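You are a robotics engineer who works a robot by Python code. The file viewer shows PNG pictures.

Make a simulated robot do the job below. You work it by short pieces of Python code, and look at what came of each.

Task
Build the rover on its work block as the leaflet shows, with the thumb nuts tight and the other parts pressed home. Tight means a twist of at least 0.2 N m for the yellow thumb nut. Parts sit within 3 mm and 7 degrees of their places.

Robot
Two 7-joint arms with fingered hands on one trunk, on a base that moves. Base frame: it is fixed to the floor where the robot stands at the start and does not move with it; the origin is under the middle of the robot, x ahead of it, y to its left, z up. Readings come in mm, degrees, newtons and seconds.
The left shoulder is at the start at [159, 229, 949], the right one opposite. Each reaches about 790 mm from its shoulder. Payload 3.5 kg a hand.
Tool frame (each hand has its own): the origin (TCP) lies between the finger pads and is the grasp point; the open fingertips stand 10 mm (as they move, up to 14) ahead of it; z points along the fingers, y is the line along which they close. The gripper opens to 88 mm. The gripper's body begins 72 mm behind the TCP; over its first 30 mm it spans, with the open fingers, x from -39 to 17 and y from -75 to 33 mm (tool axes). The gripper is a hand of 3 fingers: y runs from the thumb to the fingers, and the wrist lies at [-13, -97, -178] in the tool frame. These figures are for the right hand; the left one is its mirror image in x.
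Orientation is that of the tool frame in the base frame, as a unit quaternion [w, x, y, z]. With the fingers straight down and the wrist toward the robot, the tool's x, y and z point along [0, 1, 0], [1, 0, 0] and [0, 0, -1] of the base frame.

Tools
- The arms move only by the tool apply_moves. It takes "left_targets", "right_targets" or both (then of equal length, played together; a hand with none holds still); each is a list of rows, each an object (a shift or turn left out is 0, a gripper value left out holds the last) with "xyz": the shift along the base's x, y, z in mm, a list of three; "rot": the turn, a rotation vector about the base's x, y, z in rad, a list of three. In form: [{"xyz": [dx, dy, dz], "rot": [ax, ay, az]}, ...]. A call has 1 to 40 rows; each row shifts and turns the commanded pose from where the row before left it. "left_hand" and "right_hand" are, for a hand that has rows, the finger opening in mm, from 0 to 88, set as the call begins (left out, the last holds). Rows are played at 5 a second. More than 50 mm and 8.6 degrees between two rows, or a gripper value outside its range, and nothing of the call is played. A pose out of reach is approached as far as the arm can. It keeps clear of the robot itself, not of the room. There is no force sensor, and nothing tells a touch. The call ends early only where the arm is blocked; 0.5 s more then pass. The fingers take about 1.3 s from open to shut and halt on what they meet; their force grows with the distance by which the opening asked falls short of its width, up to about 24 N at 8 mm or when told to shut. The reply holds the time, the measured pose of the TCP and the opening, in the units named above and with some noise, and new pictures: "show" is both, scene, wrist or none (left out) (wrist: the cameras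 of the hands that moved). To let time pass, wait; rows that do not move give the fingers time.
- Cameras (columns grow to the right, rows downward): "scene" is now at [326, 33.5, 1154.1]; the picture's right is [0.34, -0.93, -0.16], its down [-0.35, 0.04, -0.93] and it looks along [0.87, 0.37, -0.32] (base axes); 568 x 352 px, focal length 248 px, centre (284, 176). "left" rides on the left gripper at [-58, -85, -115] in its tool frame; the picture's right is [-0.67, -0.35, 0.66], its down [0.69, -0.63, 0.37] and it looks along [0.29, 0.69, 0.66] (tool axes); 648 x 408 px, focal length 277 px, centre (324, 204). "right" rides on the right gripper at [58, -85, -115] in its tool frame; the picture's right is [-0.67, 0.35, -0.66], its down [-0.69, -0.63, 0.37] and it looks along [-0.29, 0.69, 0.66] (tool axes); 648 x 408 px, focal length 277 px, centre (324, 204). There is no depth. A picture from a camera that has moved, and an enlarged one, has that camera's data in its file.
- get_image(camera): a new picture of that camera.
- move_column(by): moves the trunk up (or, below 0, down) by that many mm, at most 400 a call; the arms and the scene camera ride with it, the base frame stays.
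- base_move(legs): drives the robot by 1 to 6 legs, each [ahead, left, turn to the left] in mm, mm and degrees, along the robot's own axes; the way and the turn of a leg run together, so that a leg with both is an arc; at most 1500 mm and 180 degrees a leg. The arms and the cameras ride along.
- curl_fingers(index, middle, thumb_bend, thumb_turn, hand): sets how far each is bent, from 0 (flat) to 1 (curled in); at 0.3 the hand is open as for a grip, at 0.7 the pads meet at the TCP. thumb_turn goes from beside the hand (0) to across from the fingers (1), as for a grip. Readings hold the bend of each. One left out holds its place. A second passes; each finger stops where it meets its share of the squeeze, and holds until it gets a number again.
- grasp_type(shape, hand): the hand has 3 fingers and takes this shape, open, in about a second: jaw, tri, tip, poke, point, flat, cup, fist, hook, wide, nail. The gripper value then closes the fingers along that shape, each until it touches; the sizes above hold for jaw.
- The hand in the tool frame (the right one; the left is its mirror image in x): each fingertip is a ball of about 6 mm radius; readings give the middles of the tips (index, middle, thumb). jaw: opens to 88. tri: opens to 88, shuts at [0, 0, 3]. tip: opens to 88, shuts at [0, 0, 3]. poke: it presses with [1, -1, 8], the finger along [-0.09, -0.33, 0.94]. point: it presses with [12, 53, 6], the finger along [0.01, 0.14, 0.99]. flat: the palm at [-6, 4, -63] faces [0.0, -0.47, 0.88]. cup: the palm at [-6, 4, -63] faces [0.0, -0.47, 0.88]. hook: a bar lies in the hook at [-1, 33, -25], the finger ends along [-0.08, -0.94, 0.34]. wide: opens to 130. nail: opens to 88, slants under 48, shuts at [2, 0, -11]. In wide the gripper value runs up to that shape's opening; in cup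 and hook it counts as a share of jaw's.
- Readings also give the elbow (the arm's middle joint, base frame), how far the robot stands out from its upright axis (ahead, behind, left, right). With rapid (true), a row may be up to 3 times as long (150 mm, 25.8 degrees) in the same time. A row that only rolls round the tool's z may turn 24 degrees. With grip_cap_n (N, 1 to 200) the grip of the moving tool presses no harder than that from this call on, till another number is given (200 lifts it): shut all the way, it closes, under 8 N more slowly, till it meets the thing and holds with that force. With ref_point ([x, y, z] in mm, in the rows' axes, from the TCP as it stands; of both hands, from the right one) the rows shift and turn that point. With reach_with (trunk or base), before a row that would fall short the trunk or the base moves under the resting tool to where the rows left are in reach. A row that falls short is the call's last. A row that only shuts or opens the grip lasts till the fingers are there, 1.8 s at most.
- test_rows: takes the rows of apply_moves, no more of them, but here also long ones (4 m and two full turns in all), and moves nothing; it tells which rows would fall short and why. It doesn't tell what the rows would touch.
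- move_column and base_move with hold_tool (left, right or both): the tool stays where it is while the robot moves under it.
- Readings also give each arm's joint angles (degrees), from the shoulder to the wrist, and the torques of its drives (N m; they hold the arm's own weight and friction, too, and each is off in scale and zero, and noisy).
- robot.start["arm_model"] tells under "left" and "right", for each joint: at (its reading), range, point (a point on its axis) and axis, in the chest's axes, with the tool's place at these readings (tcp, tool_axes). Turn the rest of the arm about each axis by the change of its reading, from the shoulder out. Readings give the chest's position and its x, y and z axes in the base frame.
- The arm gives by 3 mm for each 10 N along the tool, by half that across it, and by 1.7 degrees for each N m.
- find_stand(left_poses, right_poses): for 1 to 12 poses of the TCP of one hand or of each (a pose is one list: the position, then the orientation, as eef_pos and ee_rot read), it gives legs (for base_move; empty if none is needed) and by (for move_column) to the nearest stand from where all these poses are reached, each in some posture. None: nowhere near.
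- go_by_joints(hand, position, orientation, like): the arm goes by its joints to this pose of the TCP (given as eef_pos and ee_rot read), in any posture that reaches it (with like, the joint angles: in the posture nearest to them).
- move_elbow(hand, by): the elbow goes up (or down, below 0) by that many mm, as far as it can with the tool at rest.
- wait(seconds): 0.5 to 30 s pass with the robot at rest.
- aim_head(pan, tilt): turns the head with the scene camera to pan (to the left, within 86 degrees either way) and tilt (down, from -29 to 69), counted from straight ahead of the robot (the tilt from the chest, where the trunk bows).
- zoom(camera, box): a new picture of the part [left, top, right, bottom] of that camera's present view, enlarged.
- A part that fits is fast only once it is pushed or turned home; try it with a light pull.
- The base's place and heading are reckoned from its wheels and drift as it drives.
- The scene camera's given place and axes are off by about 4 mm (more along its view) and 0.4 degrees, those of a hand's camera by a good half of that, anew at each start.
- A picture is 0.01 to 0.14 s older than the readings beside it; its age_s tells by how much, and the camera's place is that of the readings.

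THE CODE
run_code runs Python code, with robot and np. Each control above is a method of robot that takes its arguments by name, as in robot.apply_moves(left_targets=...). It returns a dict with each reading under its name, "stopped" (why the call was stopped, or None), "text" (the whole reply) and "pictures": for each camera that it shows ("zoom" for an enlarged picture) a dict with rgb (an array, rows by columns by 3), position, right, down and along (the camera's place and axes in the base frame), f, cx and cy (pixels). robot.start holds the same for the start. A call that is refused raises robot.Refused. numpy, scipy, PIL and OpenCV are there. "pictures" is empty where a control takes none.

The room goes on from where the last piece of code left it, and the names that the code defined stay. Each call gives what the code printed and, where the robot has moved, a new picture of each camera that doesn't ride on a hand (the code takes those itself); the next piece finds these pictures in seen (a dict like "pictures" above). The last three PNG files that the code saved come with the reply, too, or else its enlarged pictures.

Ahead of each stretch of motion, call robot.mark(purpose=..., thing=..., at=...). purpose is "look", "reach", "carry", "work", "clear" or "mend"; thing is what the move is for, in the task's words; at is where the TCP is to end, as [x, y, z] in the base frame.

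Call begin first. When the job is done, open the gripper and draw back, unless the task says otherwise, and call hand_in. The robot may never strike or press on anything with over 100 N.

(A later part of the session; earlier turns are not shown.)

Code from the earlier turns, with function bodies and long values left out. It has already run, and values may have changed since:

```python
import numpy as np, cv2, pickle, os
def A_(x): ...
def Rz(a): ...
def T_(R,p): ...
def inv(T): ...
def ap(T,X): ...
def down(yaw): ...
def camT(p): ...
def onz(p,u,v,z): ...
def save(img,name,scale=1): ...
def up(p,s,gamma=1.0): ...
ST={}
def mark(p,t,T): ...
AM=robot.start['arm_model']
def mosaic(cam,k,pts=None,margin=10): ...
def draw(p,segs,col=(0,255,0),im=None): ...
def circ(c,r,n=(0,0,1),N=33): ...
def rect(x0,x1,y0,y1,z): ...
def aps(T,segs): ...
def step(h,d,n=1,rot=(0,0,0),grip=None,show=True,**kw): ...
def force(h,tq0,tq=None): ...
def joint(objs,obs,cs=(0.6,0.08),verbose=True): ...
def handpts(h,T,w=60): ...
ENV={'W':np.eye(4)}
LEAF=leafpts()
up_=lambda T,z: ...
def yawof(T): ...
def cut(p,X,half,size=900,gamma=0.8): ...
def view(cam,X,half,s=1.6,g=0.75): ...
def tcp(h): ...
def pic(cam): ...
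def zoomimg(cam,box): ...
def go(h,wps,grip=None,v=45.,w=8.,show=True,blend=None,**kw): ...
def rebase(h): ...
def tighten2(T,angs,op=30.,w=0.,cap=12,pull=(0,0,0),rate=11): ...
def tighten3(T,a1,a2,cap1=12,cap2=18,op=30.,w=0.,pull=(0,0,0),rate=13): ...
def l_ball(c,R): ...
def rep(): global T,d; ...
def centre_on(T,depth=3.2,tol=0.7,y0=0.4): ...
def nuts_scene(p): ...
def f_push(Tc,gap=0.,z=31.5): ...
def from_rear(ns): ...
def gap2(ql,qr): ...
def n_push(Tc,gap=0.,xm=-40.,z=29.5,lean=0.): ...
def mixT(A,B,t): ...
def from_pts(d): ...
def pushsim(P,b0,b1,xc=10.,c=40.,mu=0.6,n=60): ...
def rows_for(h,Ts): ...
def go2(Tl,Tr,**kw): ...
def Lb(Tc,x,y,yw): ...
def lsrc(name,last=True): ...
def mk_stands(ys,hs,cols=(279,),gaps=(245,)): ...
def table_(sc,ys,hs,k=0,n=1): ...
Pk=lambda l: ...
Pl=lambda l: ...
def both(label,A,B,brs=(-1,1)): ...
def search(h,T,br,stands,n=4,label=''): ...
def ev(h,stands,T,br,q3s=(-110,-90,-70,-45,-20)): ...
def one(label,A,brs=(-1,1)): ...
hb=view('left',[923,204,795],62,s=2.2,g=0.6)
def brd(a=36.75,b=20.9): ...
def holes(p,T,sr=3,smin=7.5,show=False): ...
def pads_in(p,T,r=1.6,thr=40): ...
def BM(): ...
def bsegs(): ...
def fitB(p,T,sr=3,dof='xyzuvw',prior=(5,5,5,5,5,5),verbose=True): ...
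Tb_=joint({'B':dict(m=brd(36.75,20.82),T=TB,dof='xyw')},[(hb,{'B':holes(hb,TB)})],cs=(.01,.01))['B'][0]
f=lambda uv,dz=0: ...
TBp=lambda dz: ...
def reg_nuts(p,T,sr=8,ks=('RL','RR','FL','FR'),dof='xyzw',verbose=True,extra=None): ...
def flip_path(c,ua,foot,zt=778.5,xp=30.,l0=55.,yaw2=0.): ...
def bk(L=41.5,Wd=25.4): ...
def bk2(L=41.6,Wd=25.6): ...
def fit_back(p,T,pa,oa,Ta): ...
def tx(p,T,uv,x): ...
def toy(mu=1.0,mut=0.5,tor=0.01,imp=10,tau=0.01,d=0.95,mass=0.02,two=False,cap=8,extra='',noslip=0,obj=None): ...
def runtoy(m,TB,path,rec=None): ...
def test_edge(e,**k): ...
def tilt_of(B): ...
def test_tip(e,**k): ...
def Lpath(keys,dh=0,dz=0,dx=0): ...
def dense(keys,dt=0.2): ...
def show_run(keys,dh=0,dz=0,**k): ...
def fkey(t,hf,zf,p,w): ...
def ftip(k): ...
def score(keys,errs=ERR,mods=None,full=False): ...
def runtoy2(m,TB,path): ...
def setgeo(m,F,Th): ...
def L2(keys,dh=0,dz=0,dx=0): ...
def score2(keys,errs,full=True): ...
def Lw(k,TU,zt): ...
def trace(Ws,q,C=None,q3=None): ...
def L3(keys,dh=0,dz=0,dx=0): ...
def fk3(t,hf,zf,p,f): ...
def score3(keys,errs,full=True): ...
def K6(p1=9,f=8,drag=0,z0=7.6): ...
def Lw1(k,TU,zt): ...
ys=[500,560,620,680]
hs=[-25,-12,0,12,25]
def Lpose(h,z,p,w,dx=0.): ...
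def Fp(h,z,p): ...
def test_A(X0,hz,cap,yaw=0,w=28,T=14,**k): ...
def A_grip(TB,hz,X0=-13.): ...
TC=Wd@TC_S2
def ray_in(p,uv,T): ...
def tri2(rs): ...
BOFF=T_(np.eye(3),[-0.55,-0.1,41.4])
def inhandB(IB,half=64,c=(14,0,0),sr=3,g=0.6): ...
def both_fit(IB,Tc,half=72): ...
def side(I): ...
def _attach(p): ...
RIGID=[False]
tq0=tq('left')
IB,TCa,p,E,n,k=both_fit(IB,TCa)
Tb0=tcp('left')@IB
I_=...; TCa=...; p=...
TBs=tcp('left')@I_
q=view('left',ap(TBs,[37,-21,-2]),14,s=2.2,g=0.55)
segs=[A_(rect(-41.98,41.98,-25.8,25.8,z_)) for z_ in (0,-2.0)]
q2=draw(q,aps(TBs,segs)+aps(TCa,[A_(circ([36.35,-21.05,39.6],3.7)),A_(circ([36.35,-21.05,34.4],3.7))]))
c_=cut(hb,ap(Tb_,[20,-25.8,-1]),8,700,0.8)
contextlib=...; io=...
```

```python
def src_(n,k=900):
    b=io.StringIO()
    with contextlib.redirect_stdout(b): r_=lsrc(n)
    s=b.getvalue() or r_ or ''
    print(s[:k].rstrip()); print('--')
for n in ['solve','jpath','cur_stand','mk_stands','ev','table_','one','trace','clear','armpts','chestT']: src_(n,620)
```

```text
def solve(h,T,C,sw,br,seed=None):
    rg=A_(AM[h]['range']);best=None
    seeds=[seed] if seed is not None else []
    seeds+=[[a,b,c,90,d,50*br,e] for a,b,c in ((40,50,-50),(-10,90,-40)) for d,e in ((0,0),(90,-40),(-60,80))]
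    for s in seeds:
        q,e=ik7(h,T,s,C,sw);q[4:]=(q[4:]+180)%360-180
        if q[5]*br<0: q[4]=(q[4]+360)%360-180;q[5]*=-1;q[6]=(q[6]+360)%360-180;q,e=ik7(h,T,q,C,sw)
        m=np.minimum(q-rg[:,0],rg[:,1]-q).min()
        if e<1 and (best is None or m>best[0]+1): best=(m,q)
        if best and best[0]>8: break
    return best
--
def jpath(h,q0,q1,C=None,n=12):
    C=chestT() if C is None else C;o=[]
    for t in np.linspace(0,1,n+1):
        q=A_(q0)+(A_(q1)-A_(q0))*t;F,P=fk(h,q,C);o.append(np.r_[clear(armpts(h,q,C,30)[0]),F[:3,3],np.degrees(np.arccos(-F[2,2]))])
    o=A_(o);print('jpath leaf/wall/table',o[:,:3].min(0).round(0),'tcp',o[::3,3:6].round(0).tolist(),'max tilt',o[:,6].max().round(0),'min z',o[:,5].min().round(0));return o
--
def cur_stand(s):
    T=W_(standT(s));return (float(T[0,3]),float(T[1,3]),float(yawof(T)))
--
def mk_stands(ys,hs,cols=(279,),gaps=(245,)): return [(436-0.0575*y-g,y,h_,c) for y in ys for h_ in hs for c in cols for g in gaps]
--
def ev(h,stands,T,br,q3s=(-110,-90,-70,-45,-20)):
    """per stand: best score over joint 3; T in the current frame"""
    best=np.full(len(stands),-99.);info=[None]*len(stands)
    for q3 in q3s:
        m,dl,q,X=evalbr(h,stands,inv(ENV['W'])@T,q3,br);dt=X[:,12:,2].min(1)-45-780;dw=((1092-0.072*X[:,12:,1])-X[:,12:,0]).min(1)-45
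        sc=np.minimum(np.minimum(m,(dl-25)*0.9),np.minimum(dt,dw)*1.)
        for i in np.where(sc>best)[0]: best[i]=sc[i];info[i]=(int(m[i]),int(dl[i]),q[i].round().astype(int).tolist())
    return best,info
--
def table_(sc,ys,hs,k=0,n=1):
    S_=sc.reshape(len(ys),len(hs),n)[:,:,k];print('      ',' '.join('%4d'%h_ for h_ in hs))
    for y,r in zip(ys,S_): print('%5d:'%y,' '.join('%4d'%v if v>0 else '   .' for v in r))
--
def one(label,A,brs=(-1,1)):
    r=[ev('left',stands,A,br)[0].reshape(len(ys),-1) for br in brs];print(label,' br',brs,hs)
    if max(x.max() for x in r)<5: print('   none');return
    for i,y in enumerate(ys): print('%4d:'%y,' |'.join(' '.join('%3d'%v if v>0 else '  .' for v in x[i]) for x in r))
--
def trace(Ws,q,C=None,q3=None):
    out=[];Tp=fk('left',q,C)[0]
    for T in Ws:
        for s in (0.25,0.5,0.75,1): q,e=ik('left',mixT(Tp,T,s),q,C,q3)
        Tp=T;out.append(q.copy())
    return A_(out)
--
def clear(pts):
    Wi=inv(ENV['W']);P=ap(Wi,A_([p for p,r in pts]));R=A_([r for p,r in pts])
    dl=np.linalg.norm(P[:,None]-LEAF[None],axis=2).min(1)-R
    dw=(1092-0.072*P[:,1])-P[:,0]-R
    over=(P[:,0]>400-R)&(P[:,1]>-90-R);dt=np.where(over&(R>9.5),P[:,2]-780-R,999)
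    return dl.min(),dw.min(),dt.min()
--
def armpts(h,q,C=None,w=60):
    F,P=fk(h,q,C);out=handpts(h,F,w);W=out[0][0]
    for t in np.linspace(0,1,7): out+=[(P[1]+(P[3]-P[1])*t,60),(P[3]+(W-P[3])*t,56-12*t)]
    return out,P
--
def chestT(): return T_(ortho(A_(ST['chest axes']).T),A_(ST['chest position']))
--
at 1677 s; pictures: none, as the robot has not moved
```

```python
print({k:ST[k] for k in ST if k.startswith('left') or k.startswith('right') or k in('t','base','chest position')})
p1=pic('scene');p2=pic('left')
save(mosaic([p1['rgb'],p2['rgb']]),'a.png') if False else None
src_('save');src_('mosaic');src_('cut');src_('draw');src_('proj');src_('onz');src_('zoomat')
```

```text
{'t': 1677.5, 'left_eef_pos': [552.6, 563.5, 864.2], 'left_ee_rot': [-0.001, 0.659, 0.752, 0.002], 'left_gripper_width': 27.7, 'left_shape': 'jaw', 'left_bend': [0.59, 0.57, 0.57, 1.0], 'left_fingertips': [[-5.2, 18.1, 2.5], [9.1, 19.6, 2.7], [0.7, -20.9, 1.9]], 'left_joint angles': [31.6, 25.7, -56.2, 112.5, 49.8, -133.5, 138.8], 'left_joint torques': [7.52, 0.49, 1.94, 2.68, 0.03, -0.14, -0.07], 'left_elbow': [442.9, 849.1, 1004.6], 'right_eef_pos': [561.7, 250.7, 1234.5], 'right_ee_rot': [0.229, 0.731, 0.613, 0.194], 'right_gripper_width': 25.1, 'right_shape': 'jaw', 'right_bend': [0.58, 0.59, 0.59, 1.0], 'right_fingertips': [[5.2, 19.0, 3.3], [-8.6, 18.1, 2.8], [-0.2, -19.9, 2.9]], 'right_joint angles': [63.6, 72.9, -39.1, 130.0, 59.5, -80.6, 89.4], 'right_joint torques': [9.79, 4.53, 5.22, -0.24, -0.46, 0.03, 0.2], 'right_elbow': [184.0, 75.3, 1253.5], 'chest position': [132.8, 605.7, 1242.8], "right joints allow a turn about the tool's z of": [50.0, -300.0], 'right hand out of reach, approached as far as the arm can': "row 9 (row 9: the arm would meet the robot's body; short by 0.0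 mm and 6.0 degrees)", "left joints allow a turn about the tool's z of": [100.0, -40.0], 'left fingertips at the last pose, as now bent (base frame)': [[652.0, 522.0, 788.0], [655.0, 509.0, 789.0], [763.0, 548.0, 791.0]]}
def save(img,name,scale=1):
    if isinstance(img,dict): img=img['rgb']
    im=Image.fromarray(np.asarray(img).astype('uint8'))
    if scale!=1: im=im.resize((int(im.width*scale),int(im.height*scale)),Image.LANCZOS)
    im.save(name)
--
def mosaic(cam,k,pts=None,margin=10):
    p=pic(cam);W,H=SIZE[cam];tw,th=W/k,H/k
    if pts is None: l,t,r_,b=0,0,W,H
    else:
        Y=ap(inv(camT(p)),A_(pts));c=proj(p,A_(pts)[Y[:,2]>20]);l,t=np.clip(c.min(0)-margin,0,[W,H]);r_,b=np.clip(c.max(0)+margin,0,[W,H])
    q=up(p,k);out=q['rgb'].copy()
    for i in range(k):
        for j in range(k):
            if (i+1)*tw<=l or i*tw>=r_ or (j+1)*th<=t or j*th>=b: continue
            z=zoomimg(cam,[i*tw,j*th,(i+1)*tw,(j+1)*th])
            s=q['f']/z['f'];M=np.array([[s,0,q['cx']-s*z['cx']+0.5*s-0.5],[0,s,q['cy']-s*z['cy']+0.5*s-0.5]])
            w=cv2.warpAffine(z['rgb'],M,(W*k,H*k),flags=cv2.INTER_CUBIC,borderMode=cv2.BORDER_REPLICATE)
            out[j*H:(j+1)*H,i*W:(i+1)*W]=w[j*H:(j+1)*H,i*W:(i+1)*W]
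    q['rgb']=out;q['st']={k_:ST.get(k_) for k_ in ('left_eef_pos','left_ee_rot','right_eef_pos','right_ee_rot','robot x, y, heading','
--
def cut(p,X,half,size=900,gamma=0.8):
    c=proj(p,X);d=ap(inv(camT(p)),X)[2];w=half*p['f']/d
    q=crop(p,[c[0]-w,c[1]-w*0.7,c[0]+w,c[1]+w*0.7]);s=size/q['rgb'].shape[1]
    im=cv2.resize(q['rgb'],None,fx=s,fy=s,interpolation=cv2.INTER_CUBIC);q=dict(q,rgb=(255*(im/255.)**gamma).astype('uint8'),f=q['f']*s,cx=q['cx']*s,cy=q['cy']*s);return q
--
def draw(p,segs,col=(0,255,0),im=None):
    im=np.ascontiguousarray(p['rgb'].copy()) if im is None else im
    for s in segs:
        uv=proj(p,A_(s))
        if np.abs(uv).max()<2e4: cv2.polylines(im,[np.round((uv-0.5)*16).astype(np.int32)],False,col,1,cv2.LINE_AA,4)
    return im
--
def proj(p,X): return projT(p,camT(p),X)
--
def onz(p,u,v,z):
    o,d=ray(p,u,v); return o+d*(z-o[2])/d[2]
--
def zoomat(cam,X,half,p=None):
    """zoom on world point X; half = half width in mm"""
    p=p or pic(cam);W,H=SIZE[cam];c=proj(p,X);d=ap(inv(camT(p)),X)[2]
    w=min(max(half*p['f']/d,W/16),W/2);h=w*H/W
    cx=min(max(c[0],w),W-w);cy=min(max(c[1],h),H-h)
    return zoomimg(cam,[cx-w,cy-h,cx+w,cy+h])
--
at 1677 s; pictures: none, as the robot has not moved
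```

```python
RIGID[0]=False
T=tcp('left');T1=up_(T,75) if False else T_(T[:3,:3],T[:3,3]+[0,0,75])
mark('clear','main board',T1)
go('left',[T1],grip=40,v=40)
pz=view('scene',TC[:3,3]+[0,0,35],90)
save(pz,'a.png')
pl_=view('left',TC[:3,3]+[0,0,35],90)
save(pl_,'b.png')
src_('handpts',900);src_('evalbr',1200);src_('simdrive',700);src_('_drive',900)
```

```text
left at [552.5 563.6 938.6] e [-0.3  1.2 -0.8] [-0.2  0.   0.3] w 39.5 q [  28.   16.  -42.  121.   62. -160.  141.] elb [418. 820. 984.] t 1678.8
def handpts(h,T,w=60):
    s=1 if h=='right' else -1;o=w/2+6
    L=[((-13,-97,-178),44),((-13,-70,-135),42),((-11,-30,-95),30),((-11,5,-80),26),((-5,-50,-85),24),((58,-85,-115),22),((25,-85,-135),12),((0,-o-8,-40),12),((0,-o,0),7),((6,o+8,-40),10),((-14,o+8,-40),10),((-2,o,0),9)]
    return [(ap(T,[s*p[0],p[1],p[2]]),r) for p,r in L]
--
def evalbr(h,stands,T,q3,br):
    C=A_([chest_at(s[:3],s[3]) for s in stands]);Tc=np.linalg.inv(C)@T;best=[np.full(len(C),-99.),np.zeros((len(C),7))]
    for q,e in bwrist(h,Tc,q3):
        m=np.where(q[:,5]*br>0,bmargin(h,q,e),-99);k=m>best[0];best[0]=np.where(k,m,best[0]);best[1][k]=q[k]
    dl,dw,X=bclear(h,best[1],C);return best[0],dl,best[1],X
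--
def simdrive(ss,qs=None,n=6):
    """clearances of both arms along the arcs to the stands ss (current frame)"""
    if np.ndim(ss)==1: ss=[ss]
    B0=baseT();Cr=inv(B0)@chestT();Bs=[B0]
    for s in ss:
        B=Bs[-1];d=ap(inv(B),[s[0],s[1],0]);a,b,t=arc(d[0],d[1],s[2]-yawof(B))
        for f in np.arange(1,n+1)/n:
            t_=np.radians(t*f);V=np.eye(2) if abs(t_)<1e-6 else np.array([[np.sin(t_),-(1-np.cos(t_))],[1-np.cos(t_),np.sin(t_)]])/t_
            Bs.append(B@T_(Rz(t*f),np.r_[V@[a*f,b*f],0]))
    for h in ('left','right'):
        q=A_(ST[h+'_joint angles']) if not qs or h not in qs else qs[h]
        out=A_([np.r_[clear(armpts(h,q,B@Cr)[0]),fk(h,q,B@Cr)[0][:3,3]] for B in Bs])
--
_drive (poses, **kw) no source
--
at 1679 s; pictures: scene, a.png, b.png
```

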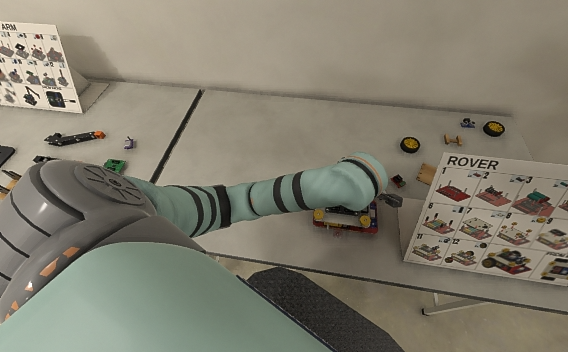

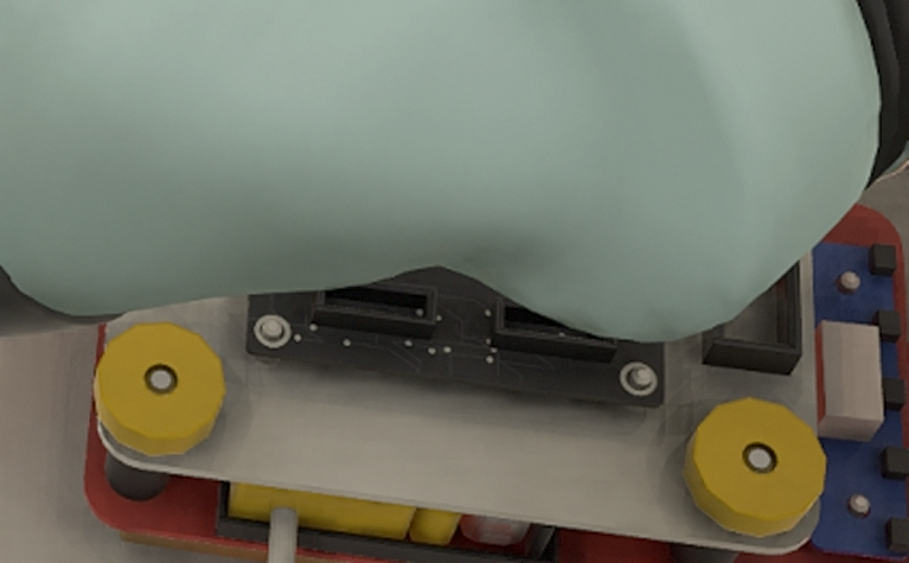

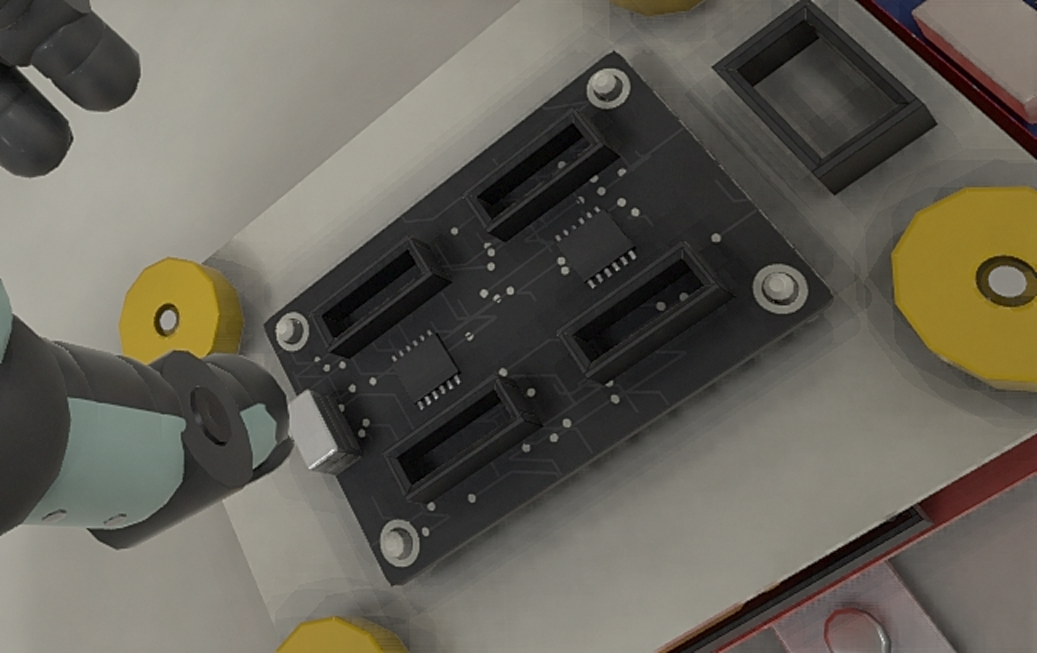

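```python
z1=zoomimg('scene',[400,195,568,299]);save(up(z1,1.8,0.8),'a.png')
z2=zoomimg('scene',[372,100,520,192]);save(up(z2,1.8,0.8),'b.png')
p=pic('left');save(up(p,1.5,0.8),'c.png')
```

```text
at 1679 s; pictures: a.png, b.png, c.png
```

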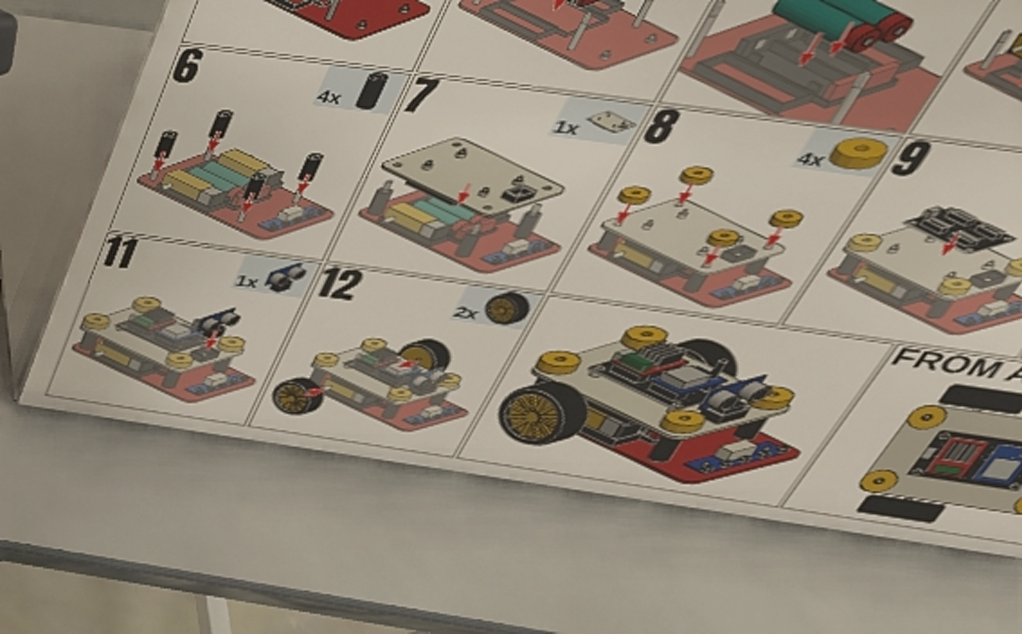

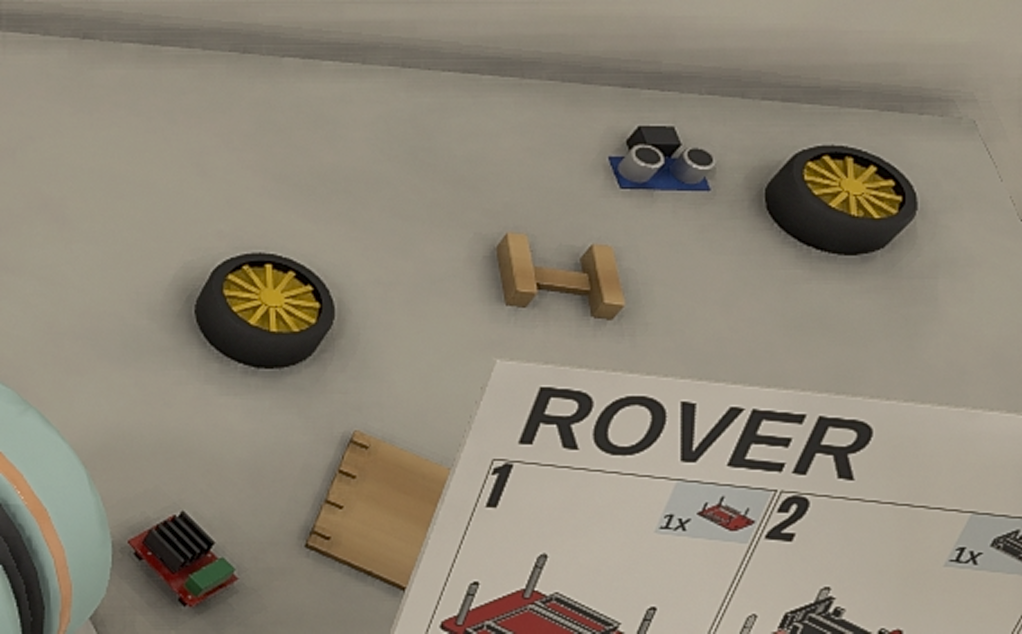

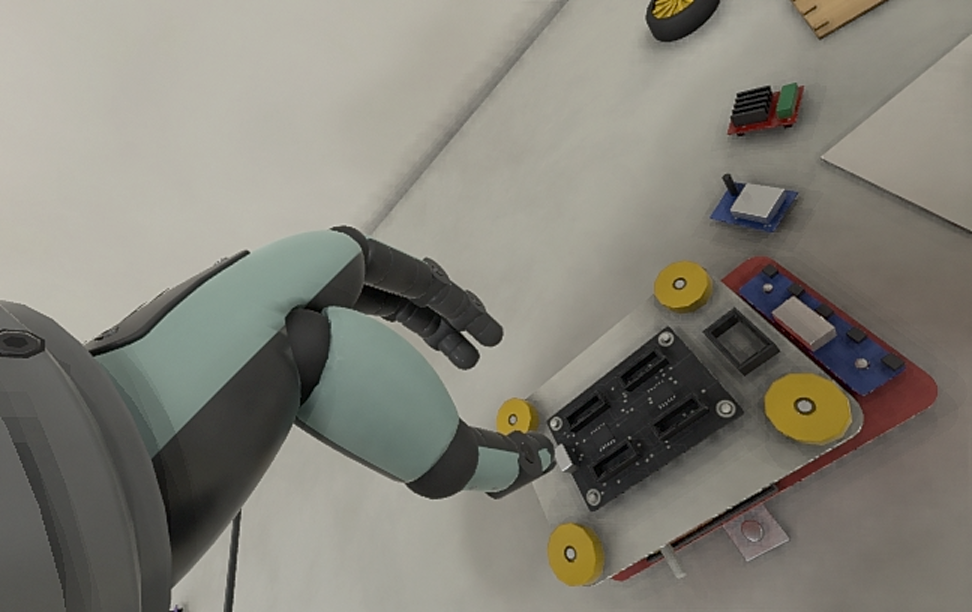

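```python
mr=zoomimg('left',[456,40,564,108]);mb=zoomimg('left',[450,100,558,168])
MR1=mr;MB1=mb
save(up(mr,1.7,0.75),'a.png');save(up(mb,1.7,0.75),'b.png')
sr=zoomimg('scene',[380,164,416,196]);SR1=sr
sr=zoomimg('scene',[374,165,422,195]);SR1=sr
save(up(sr,1.9,0.75),'c.png')
print(camT(mr)[:3,3],camT(sr)[:3,3], mr['rgb'].shape, sr['rgb'].shape)
src_('up');src_('joint');src_('snap');src_('aps');src_('balls')
```

```text
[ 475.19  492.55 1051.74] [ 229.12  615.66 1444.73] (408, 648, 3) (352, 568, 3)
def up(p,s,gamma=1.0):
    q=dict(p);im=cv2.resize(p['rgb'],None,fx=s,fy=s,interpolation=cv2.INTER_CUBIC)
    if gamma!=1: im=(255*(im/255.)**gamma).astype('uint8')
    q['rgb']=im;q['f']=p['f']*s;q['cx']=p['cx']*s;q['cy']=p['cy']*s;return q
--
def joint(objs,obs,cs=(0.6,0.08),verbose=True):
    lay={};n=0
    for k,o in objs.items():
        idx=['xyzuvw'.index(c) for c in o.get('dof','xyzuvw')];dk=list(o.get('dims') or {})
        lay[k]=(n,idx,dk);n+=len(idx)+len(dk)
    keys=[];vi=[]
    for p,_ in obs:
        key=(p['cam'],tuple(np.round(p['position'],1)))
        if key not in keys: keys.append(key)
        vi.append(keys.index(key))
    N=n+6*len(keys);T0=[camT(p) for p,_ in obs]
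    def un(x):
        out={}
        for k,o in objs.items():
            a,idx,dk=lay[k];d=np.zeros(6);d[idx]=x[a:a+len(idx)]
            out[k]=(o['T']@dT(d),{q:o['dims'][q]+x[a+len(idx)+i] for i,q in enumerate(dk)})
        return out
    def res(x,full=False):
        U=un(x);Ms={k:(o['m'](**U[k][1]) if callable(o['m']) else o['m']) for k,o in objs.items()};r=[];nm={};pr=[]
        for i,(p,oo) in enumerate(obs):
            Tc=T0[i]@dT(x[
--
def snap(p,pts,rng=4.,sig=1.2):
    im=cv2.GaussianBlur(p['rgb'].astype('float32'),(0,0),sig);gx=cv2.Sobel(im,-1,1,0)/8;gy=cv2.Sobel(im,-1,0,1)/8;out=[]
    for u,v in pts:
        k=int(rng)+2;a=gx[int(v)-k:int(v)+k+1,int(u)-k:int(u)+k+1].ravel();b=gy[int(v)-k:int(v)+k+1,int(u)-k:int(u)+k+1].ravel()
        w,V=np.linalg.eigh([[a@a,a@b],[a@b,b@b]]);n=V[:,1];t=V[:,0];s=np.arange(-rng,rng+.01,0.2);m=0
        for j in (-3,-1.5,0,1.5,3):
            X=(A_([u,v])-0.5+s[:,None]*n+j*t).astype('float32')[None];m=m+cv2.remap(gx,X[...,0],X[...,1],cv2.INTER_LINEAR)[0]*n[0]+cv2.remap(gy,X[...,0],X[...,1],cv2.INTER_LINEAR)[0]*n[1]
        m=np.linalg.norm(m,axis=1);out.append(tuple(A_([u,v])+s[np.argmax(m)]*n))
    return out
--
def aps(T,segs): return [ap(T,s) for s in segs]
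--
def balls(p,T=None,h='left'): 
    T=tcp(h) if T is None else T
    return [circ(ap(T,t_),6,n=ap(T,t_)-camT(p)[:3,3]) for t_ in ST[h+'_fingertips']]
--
at 1679 s; pictures: a.png, b.png, c.png
```

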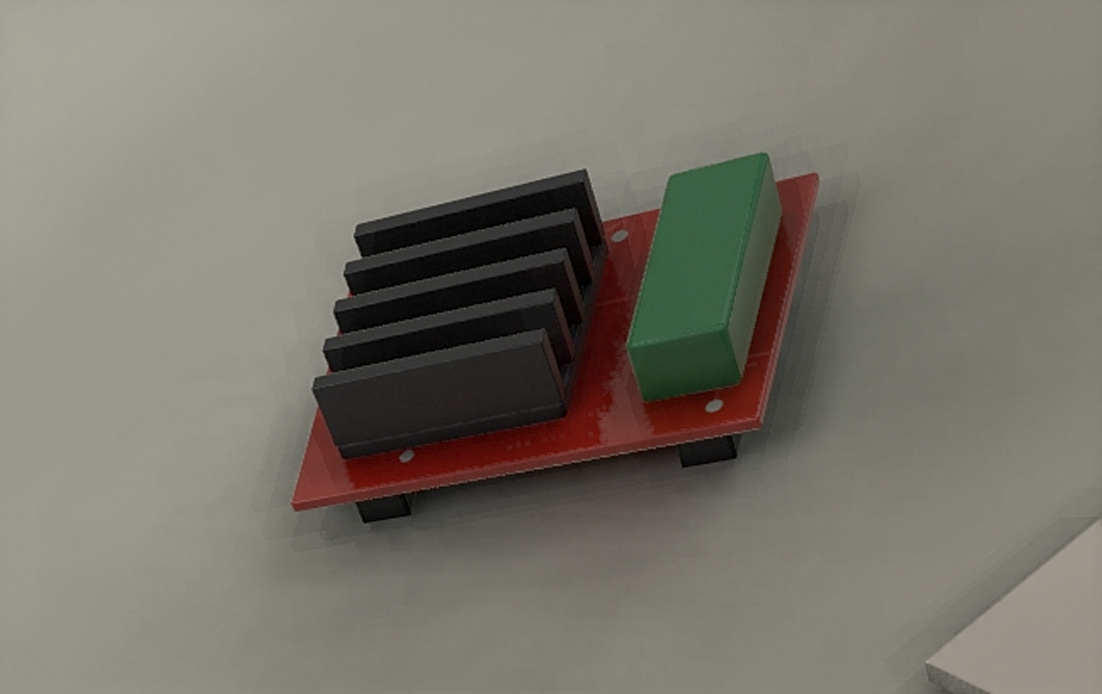

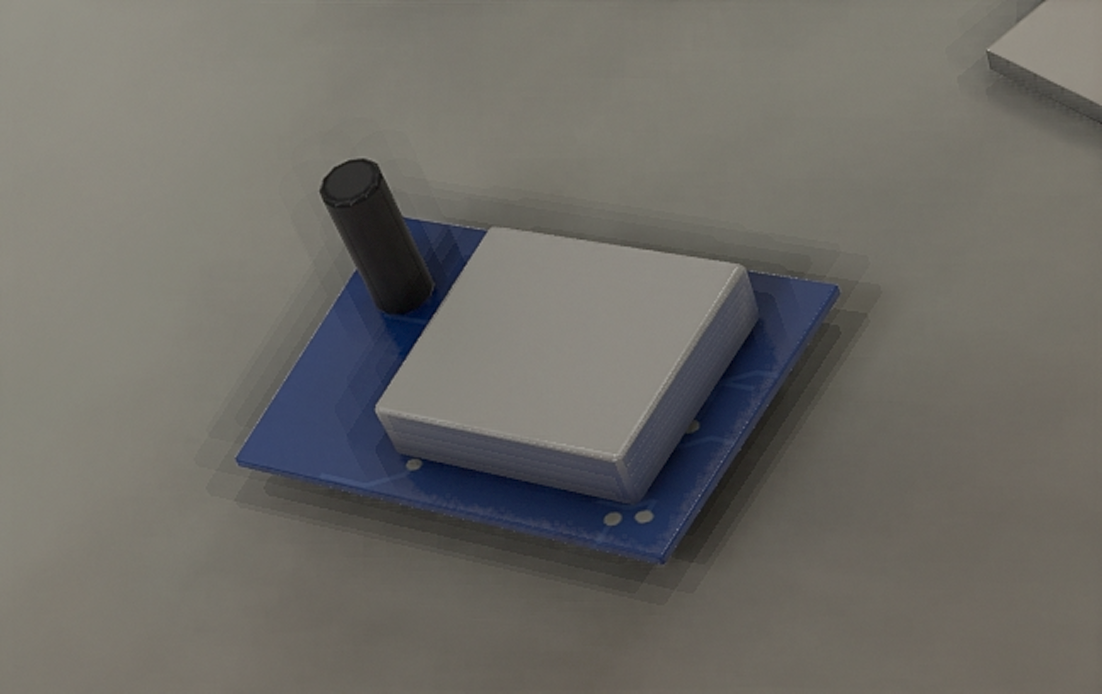

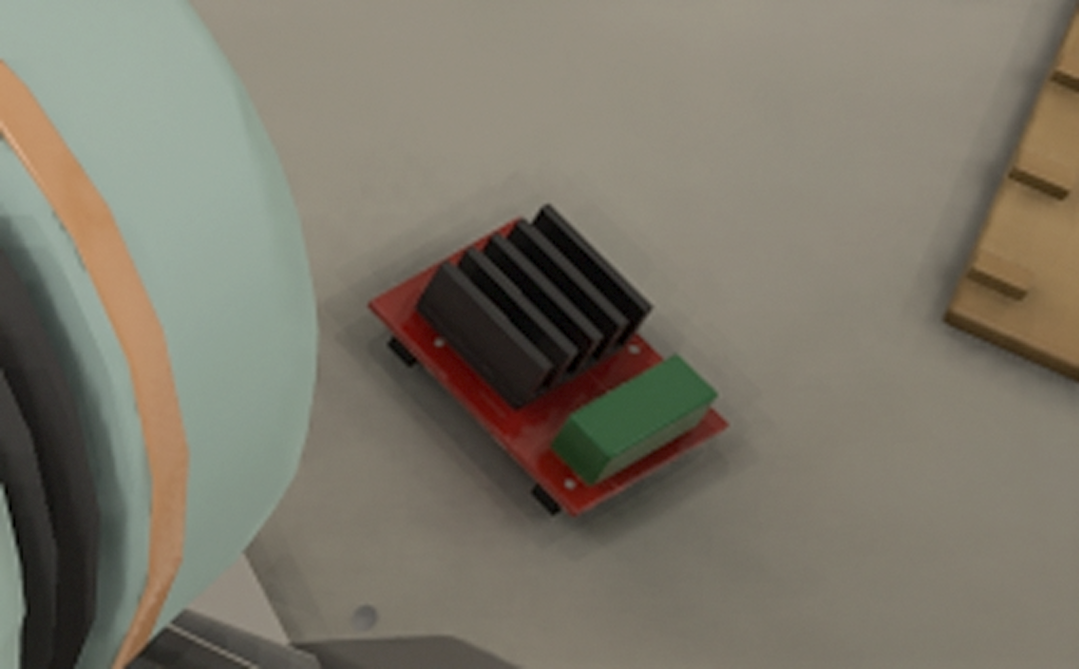

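```python
for n in ['joint','fitB','BM','bsegs','inhandB']: src_(n,2200)
```

```text
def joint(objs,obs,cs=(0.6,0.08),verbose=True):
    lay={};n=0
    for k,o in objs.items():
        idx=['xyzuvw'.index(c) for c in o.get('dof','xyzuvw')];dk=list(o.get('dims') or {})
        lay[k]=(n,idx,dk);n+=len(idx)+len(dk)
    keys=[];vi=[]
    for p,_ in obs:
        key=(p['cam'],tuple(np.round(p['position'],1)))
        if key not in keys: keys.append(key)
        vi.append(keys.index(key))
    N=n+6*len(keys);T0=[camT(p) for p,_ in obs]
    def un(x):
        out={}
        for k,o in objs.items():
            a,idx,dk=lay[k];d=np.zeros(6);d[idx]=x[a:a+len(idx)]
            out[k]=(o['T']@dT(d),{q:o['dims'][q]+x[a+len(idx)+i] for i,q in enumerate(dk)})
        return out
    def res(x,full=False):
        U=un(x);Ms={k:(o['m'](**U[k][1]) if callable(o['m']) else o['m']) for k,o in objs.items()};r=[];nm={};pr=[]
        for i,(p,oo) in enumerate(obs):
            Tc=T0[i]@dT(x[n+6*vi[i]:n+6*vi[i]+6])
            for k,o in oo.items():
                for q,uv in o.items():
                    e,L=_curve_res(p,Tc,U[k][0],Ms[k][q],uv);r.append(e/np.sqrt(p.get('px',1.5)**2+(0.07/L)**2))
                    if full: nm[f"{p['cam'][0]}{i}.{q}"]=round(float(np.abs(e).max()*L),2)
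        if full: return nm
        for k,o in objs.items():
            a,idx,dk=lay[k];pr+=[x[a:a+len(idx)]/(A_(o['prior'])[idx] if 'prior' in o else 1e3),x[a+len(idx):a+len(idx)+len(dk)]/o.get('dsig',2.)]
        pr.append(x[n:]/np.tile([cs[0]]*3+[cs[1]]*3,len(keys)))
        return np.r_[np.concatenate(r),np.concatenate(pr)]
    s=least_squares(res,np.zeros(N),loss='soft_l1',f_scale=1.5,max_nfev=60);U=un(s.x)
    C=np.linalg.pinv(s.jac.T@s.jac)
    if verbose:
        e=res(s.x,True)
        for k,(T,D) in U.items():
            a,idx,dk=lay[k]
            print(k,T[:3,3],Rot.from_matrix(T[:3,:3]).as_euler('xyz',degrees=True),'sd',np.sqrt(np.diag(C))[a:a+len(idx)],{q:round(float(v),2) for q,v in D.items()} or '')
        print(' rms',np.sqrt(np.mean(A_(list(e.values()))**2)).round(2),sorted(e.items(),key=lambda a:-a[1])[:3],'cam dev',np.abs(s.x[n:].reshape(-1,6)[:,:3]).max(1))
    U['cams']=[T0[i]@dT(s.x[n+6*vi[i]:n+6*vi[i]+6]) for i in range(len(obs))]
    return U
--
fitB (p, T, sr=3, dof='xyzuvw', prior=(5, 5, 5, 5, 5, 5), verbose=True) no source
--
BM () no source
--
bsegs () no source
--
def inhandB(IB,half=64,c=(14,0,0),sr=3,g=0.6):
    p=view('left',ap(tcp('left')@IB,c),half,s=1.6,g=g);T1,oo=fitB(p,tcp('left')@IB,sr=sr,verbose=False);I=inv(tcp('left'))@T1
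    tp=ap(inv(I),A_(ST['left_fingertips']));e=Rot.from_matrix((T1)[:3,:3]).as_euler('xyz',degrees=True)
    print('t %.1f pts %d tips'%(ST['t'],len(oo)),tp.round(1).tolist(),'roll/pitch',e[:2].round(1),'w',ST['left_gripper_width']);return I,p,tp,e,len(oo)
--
at 1679 s; pictures: none, as the robot has not moved
```

```python
import inspect,types
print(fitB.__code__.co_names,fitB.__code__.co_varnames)
src_('_curve_res',1200)
fn=[k for k,v in globals().items() if isinstance(v,types.FunctionType)]
print(len(fn),' '.join(fn))
```

```text
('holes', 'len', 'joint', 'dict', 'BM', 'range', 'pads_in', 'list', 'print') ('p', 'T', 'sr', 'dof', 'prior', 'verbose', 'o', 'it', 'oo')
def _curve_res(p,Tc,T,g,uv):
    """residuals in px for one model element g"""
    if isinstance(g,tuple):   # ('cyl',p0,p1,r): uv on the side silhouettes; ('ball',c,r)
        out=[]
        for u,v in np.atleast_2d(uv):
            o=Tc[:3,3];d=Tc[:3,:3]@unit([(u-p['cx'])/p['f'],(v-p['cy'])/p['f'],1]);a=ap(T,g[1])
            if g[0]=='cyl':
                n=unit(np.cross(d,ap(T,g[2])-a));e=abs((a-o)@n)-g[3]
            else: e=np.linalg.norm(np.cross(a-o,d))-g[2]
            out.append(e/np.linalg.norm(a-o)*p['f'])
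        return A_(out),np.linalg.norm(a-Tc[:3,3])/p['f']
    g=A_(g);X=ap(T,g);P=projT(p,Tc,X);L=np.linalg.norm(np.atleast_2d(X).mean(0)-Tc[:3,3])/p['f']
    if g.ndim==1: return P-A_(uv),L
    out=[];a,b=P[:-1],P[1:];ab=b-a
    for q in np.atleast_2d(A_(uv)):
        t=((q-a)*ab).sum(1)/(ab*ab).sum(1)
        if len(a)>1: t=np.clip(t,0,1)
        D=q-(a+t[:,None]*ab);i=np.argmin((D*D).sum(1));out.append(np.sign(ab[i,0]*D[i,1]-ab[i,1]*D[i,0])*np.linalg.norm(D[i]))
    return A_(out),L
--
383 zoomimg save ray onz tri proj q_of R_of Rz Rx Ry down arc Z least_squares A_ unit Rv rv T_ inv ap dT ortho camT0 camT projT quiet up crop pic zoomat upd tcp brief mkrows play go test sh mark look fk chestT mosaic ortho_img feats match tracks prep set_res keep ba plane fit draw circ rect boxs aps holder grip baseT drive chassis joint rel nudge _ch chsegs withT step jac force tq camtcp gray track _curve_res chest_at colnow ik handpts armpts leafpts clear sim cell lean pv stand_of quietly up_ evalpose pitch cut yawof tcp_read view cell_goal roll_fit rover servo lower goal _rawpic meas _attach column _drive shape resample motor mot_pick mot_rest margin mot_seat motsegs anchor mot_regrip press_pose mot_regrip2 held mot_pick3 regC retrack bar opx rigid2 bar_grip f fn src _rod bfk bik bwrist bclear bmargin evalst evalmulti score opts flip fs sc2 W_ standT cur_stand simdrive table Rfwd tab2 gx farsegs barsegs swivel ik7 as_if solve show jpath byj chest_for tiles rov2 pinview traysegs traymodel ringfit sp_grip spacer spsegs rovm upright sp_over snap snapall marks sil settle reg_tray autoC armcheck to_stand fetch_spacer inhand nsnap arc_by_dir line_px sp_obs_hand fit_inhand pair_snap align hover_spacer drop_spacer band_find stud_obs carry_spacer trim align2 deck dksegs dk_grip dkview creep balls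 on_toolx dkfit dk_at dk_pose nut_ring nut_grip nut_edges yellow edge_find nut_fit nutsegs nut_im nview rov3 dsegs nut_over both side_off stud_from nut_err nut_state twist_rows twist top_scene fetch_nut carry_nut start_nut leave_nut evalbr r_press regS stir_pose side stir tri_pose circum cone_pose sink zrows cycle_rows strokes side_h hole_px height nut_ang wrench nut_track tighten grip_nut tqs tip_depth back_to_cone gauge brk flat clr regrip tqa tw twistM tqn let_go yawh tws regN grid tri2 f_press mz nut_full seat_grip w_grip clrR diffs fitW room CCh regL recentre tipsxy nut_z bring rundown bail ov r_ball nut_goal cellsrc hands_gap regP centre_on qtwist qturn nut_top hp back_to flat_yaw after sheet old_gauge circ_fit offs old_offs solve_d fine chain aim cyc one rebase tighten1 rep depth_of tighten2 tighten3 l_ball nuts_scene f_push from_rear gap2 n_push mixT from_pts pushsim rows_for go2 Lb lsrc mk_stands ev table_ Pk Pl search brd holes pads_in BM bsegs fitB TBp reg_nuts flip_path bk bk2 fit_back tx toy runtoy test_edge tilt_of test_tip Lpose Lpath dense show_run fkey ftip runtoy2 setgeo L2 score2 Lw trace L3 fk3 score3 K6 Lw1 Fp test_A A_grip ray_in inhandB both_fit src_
at 1679 s; pictures: none, as the robot has not moved
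```

```python
src_('edge_find',1500);src_('boxs',400);src_('rect',300);src_('tri',500)
# module frame: x = rover forward, y = rover left (heatsink / antenna side), z=0 at the PCB top
def RM(a=14.,b=19.5,hx=10.,hy0=-2.5,hy1=17.,hh=12.,gx=10.,gy0=-17.,gy1=-9.5,gh=8.,px=10.,py=14.,pw=2.2,pz=-8.5,th=1.6):
    m={}
    for sx,n1 in((1,'f'),(-1,'r')):
        for sy,n2 in((1,'l'),(-1,'r')):
            m['P'+n1+n2]=[sx*a,sy*b,0]
            m['H'+n1+n2]=[sx*hx,hy1 if sy>0 else hy0,hh];m['h'+n1+n2]=[sx*hx,hy1 if sy>0 else hy0,0]
            m['G'+n1+n2]=[sx*gx,gy1 if sy>0 else gy0,gh];m['g'+n1+n2]=[sx*gx,gy1 if sy>0 else gy0,0]
            m['U'+n1+n2+'o']=[sx*px,sy*(py+pw),pz];m['U'+n1+n2+'i']=[sx*px,sy*(py-pw),pz]
    return m
a_=up(MR1,1.7,0.75);c_=up(SR1,1.9,0.75)
# heatsink -> terminal = -y ; world direction -136 => y axis at +44, x axis at -46 (away from the cameras)
oa={'Prl':(292,503),'Prr':(760,421),'Pfr':(818,173),'Hrl':(314,387),'Hrr':(541,340),'Hfr':(586,169),'Hfl':(355,226),'hrl':(342,458),'hrr':(567,415),
    'Grl':(627,345),'Grr':(725,327),'Gfr':(768,152),'Gfl':(668,173),'grl':(645,401),'grr':(741,383),'Urlo':(363,522),'Urli':(411,514),'Urri':(683,467),'Urro':(736,457)}
oc={'Prl':(369,305),'Prr':(574,511),'Pfr':(728,423),'Pfl':(520,219),'Hrl':(440,266),'Hrr':(543,371),'Hfr':(653,308),'Hfl':(548,204),'hrl':(417,305),'hrr':(517,408),'Gfr':(717,394),'Gfl':(677,355),'Grl':(570,417),'Grr':(609,456),'grr':(591,485),'grl':(552,445),'Urlo':(386,347),'Urli':(406,367),'Urri':(531,495),'Urro':(551,515)}
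U=joint({'R':dict(T=T_(Rz(-46),[711,386,788.5]),m=RM,dof='xyzw',dims=dict(a=14.,b=19.5,hx=10.,hy0=-2.5,hy1=17.,hh=12.,gx=10.,gy0=-17.,gy1=-9.5,gh=8.,px=10.,py=14.,pw=2.2,pz=-8.5),dsig=3.)},[(a_,{'R':oa}),(c_,{'R':oc})],cs=(2,0.3))
TR,DR=U['R']
```

```text
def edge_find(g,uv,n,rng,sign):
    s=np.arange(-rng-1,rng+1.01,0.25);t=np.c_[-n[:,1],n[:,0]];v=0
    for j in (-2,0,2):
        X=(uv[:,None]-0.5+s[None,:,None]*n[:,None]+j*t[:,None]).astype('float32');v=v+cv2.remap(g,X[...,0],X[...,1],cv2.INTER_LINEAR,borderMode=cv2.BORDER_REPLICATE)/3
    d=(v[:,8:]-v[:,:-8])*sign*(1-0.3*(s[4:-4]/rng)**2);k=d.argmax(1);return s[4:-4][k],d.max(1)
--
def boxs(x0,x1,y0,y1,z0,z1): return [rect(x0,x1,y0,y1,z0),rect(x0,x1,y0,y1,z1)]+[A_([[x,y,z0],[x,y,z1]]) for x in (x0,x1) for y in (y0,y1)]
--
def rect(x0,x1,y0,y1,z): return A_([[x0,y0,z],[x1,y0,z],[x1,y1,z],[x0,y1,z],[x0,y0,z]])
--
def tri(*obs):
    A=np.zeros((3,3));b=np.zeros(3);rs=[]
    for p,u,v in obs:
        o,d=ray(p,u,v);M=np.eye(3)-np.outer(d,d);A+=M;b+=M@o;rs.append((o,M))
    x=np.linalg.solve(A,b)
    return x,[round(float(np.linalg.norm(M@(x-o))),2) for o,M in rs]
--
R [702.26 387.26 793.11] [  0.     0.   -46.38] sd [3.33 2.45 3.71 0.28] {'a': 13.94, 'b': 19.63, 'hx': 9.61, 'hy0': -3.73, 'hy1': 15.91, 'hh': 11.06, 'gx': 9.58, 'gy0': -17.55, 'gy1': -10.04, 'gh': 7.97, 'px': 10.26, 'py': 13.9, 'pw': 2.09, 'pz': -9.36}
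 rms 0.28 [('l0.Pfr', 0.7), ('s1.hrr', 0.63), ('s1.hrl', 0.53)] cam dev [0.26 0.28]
at 1679 s; pictures: none, as the robot has not moved
```

```python
DR0=dict(a=14.,b=19.5,hx=9.6,hy0=-3.7,hy1=15.9,hh=11.,gx=9.6,gy0=-17.5,gy1=-10.,gh=8.,px=10.3,py=13.9,pw=2.1,pz=-9.3)
U=joint({'R':dict(T=T_(Rz(-46),[705,386,789.0]),m=RM,dof='xyw',dims=DR0,dsig=3.)},[(a_,{'R':oa})],cs=(0.01,0.01));TR,DR=U['R']
def BLM(a=14.,b=19.5,cx=9.6,cy0=-15.,cy1=6.,ch=5.,ax=7.,ay=14.,ah=15.):
    m={}
    for sx,n1 in((1,'f'),(-1,'r')):
        for sy,n2 in((1,'l'),(-1,'r')):
            m['P'+n1+n2]=[sx*a,sy*b,0]
            m['C'+n1+n2]=[sx*cx,cy1 if sy>0 else cy0,ch];m['c'+n1+n2]=[sx*cx,cy1 if sy>0 else cy0,0]
    m['A']=[ax,ay,ah];m['a']=[ax,ay,0];return m
b_=up(MB1,1.7,0.75)
ob={'Prl':(236,459),'Prr':(662,556),'Pfr':(839,287),'Crl':(375,409),'Crr':(621,459),'Cfr':(744,265),'Cfl':(491,226),'crl':(397,455),'crr':(635,502),'cfr':(760,314),'A':(351,181),'a':(403,293)}
U=joint({'B':dict(T=T_(Rz(-60),[650,432,789.0]),m=BLM,dof='xyw',dims=dict(a=14.,b=19.5,cx=9.6,cy0=-15.,cy1=6.,ch=5.,ax=7.,ay=14.,ah=15.),dsig=4.)},[(b_,{'B':ob})],cs=(0.01,0.01));TBl,DBl=U['B']
print(TC[:3,3],yawof(TC),TCa[:3,3],yawof(TCa),BOFF[:3,3])
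print(ENV['W'].round(2));print(ys,hs)
```

```text
R [706.06 384.84 789.  ] [  0.     0.   -46.44] sd [0.15 0.12 0.17] {'a': 14.09, 'b': 20.01, 'hx': 9.72, 'hy0': -3.78, 'hy1': 16.18, 'hh': 11.38, 'gx': 9.72, 'gy0': -17.87, 'gy1': -10.15, 'gh': 8.27, 'px': 10.27, 'py': 14.09, 'pw': 2.2, 'pz': -9.5}
 rms 0.2 [('l0.Pfr', 0.46), ('l0.Prr', 0.36), ('l0.hrr', 0.25)] cam dev [0.]
B [650.25 433.64 789.  ] [  0.     0.   -63.88] sd [0.11 0.12 0.19] {'a': 13.93, 'b': 19.99, 'cx': 9.88, 'cy0': -15.71, 'cy1': 6.05, 'ch': 8.13, 'ax': 6.22, 'ay': 14.39, 'ah': 18.98}
 rms 0.2 [('l0.crr', 0.37), ('l0.Pfr', 0.34), ('l0.Crr', 0.32)] cam dev [0.]
[550.34 552.43 809.69] -85.10876073423881 [551.33 551.2  809.51] -85.27222292308784 [-0.55 -0.1  41.4 ]
[[ 1.   -0.02  0.   -4.09]
 [ 0.02  1.    0.    3.11]
 [ 0.    0.    1.   -0.5 ]
 [ 0.    0.    0.    1.  ]]
[500, 560, 620, 680] [-25, -12, 0, 12, 25]
at 1679 s; pictures: none, as the robot has not moved
```

```python
def mod_seat(X,Tc=None): return (TCa if Tc is None else Tc)@T_(np.eye(3),[X,-0.1,41.9+9.5])
XR,XB=-0.55-17.,-0.55+19.05
def mod_grip(y,z=6.0): 
    # tool in the module frame: thumb at the rear, fingers in front; tip middles 2.7 mm below the TCP
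    return T_(down(0),[0,y,z+2.7])
GR,GB=mod_grip(6.2),mod_grip(-4.8)
poses={'pickR':TR@GR,'placeR':mod_seat(XR)@GR,'pickB':TBl@GB,'placeB':mod_seat(XB)@GB}
ys=[235,300,370,440,500,550,607,670];hs=[-70,-55,-40,-30,-20,-8,5]
stands=mk_stands(ys,hs,gaps=(255,))
import time;t0=time.time()
for br in (-1,1):
    sc={k:np.minimum(ev('left',stands,T,br)[0],ev('left',stands,T_(T[:3,:3],T[:3,3]+[0,0,50]),br)[0]) for k,T in poses.items()}
    print('branch',br,hs)
    for i,y in enumerate(ys): print('%4d:'%y,' |'.join(' '.join('%2d'%v if v>0 else ' .' for v in sc[k].reshape(len(ys),-1)[i]) for k in poses))
print(time.time()-t0);print(A_(AM['left']['range']))
```

```text
branch -1 [-70, -55, -40, -30, -20, -8, 5]
 235:  1  1  1  1  1  1  1 | 2  0 14  4  3 33 41 | 4  . 33 37 43 43 43 | .  .  9  1 15 38 45
 300:  .  1  1  1  1  1  1 | .  . 12  5 29 38 48 | . 17 30 36 43 43 43 | .  .  4  0 25 33 45
 370:  1  1  1  1  1  1  1 | .  . 13 21 26 34 47 | 4 24 30 37 43 43 43 | .  1 11 17 22 32 44
 440:  1  1  1  1  1  1  . | 0  4 12 18 24 34 47 |20 25 33 41 43 43 35 | 4  5 11 16 23 33 45
 500:  1  1  1  1  1  1  . | 4  6 13 18 26 37 50 |22 28 39 43 43 43 21 | 2  5 11 18 26 37 49
 550:  1  1  1  1  1  .  . | 3  7 14 21 29 40 53 |25 33 43 43 43 34  . | 1  6 14 22 31 41 48
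 607:  1  1  1  1  .  .  . | 2  9 18 26 35 46 44 |30 40 43 43 41  9  . | 3  9 20 28 37 48 38
 670:  1  1  1  .  .  .  . | 6 14 25 34 43 50 32 |38 43 43 43 17  .  . | 7 16 28 37 47 44 26
branch 1 [-70, -55, -40, -30, -20, -8, 5]
 235:  1  1  1  1  1  1  1 |36 31 25 29 37 44 54 |33 30 33 36 39 40 43 |34 27 24 26 31 38 48
 300:  1  1  1  1  1  1  1 |30 24 22 25 30 38 49 |25 25 29 22 28 32 37 |22 17 17 21 25 33 44
 370:  1  1  1  1  1  1  1 |19 14 16 21 26 34 46 |21 22 12 18 16 26 30 |12 10 13 17 22 32 43
 440:  1  0  1  1  1  1  . |10  9 13 18 24 34 46 |20 12  8 11 13 20 24 | 6  5  8 16 23 32 42
 500:  .  .  1  1  1  1  . | 5  6 11 18 26 36 42 |20  8  8 14 23 16 21 | 2  5  9 18 22 29 37
 550:  .  .  1  1  1  .  . | 3  7 12 21 23 29 37 |10  1 10 19 32 14  . | 1  6 12 12 21 23 33
 607:  .  1  1  1  .  .  . | 5  4 16 15 23 23 37 | 1  3 13 23 13 11  . | 3  7 11 13 19 18 32
 670:  0  1  1  .  .  .  . | 4 12 16 20 19 18 32 | .  6 22 23 11  .  . | .  8 16 20 15 16 26
20.591225624084473
[[ -66.  170.]
 [ -23.  147.]
 [-147.  147.]
 [   2.  144.]
 [-164.  164.]
 [-164.  164.]
 [-172.  172.]]
at 1679 s; pictures: none, as the robot has not moved
```

```python
src_('leafpts',900)
p=pic('left');print(onz(p,822/1.5,157/1.5,780),onz(p,972/1.5,35/1.5,780),onz(p,972/1.5,232/1.5,780))
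L_=ap(ENV['W'],LEAF);print(L_.min(0),L_.max(0),len(L_))
for k,T in poses.items():
    hp_=handpts('left',T,36);d=[np.linalg.norm(L_-p_,axis=1).min()-r for p_,r in hp_];print(k,np.round(d).astype(int).tolist())
im=draw(up(p,1.5,0.8),[np.c_[x_,x_+0.6].reshape(2,3) if False else A_([x_,x_+[0,0,1.]]) for x_ in L_ if ap(inv(camT(p)),x_)[2]>30],(0,255,0));save(im,'a.png')
```

```text
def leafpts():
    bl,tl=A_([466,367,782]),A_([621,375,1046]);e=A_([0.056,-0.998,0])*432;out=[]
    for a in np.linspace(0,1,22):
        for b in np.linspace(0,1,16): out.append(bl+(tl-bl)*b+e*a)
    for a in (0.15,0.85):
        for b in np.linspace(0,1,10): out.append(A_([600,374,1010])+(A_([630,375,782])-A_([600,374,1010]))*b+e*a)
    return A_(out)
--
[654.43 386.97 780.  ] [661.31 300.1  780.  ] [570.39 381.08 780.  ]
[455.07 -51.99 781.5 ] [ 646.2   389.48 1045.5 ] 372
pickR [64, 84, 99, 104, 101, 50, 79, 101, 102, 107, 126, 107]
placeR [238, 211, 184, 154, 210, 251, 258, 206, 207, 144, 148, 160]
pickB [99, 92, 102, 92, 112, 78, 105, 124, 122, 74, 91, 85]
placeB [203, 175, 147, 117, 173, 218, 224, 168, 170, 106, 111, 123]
at 1679 s; pictures: a.png
```

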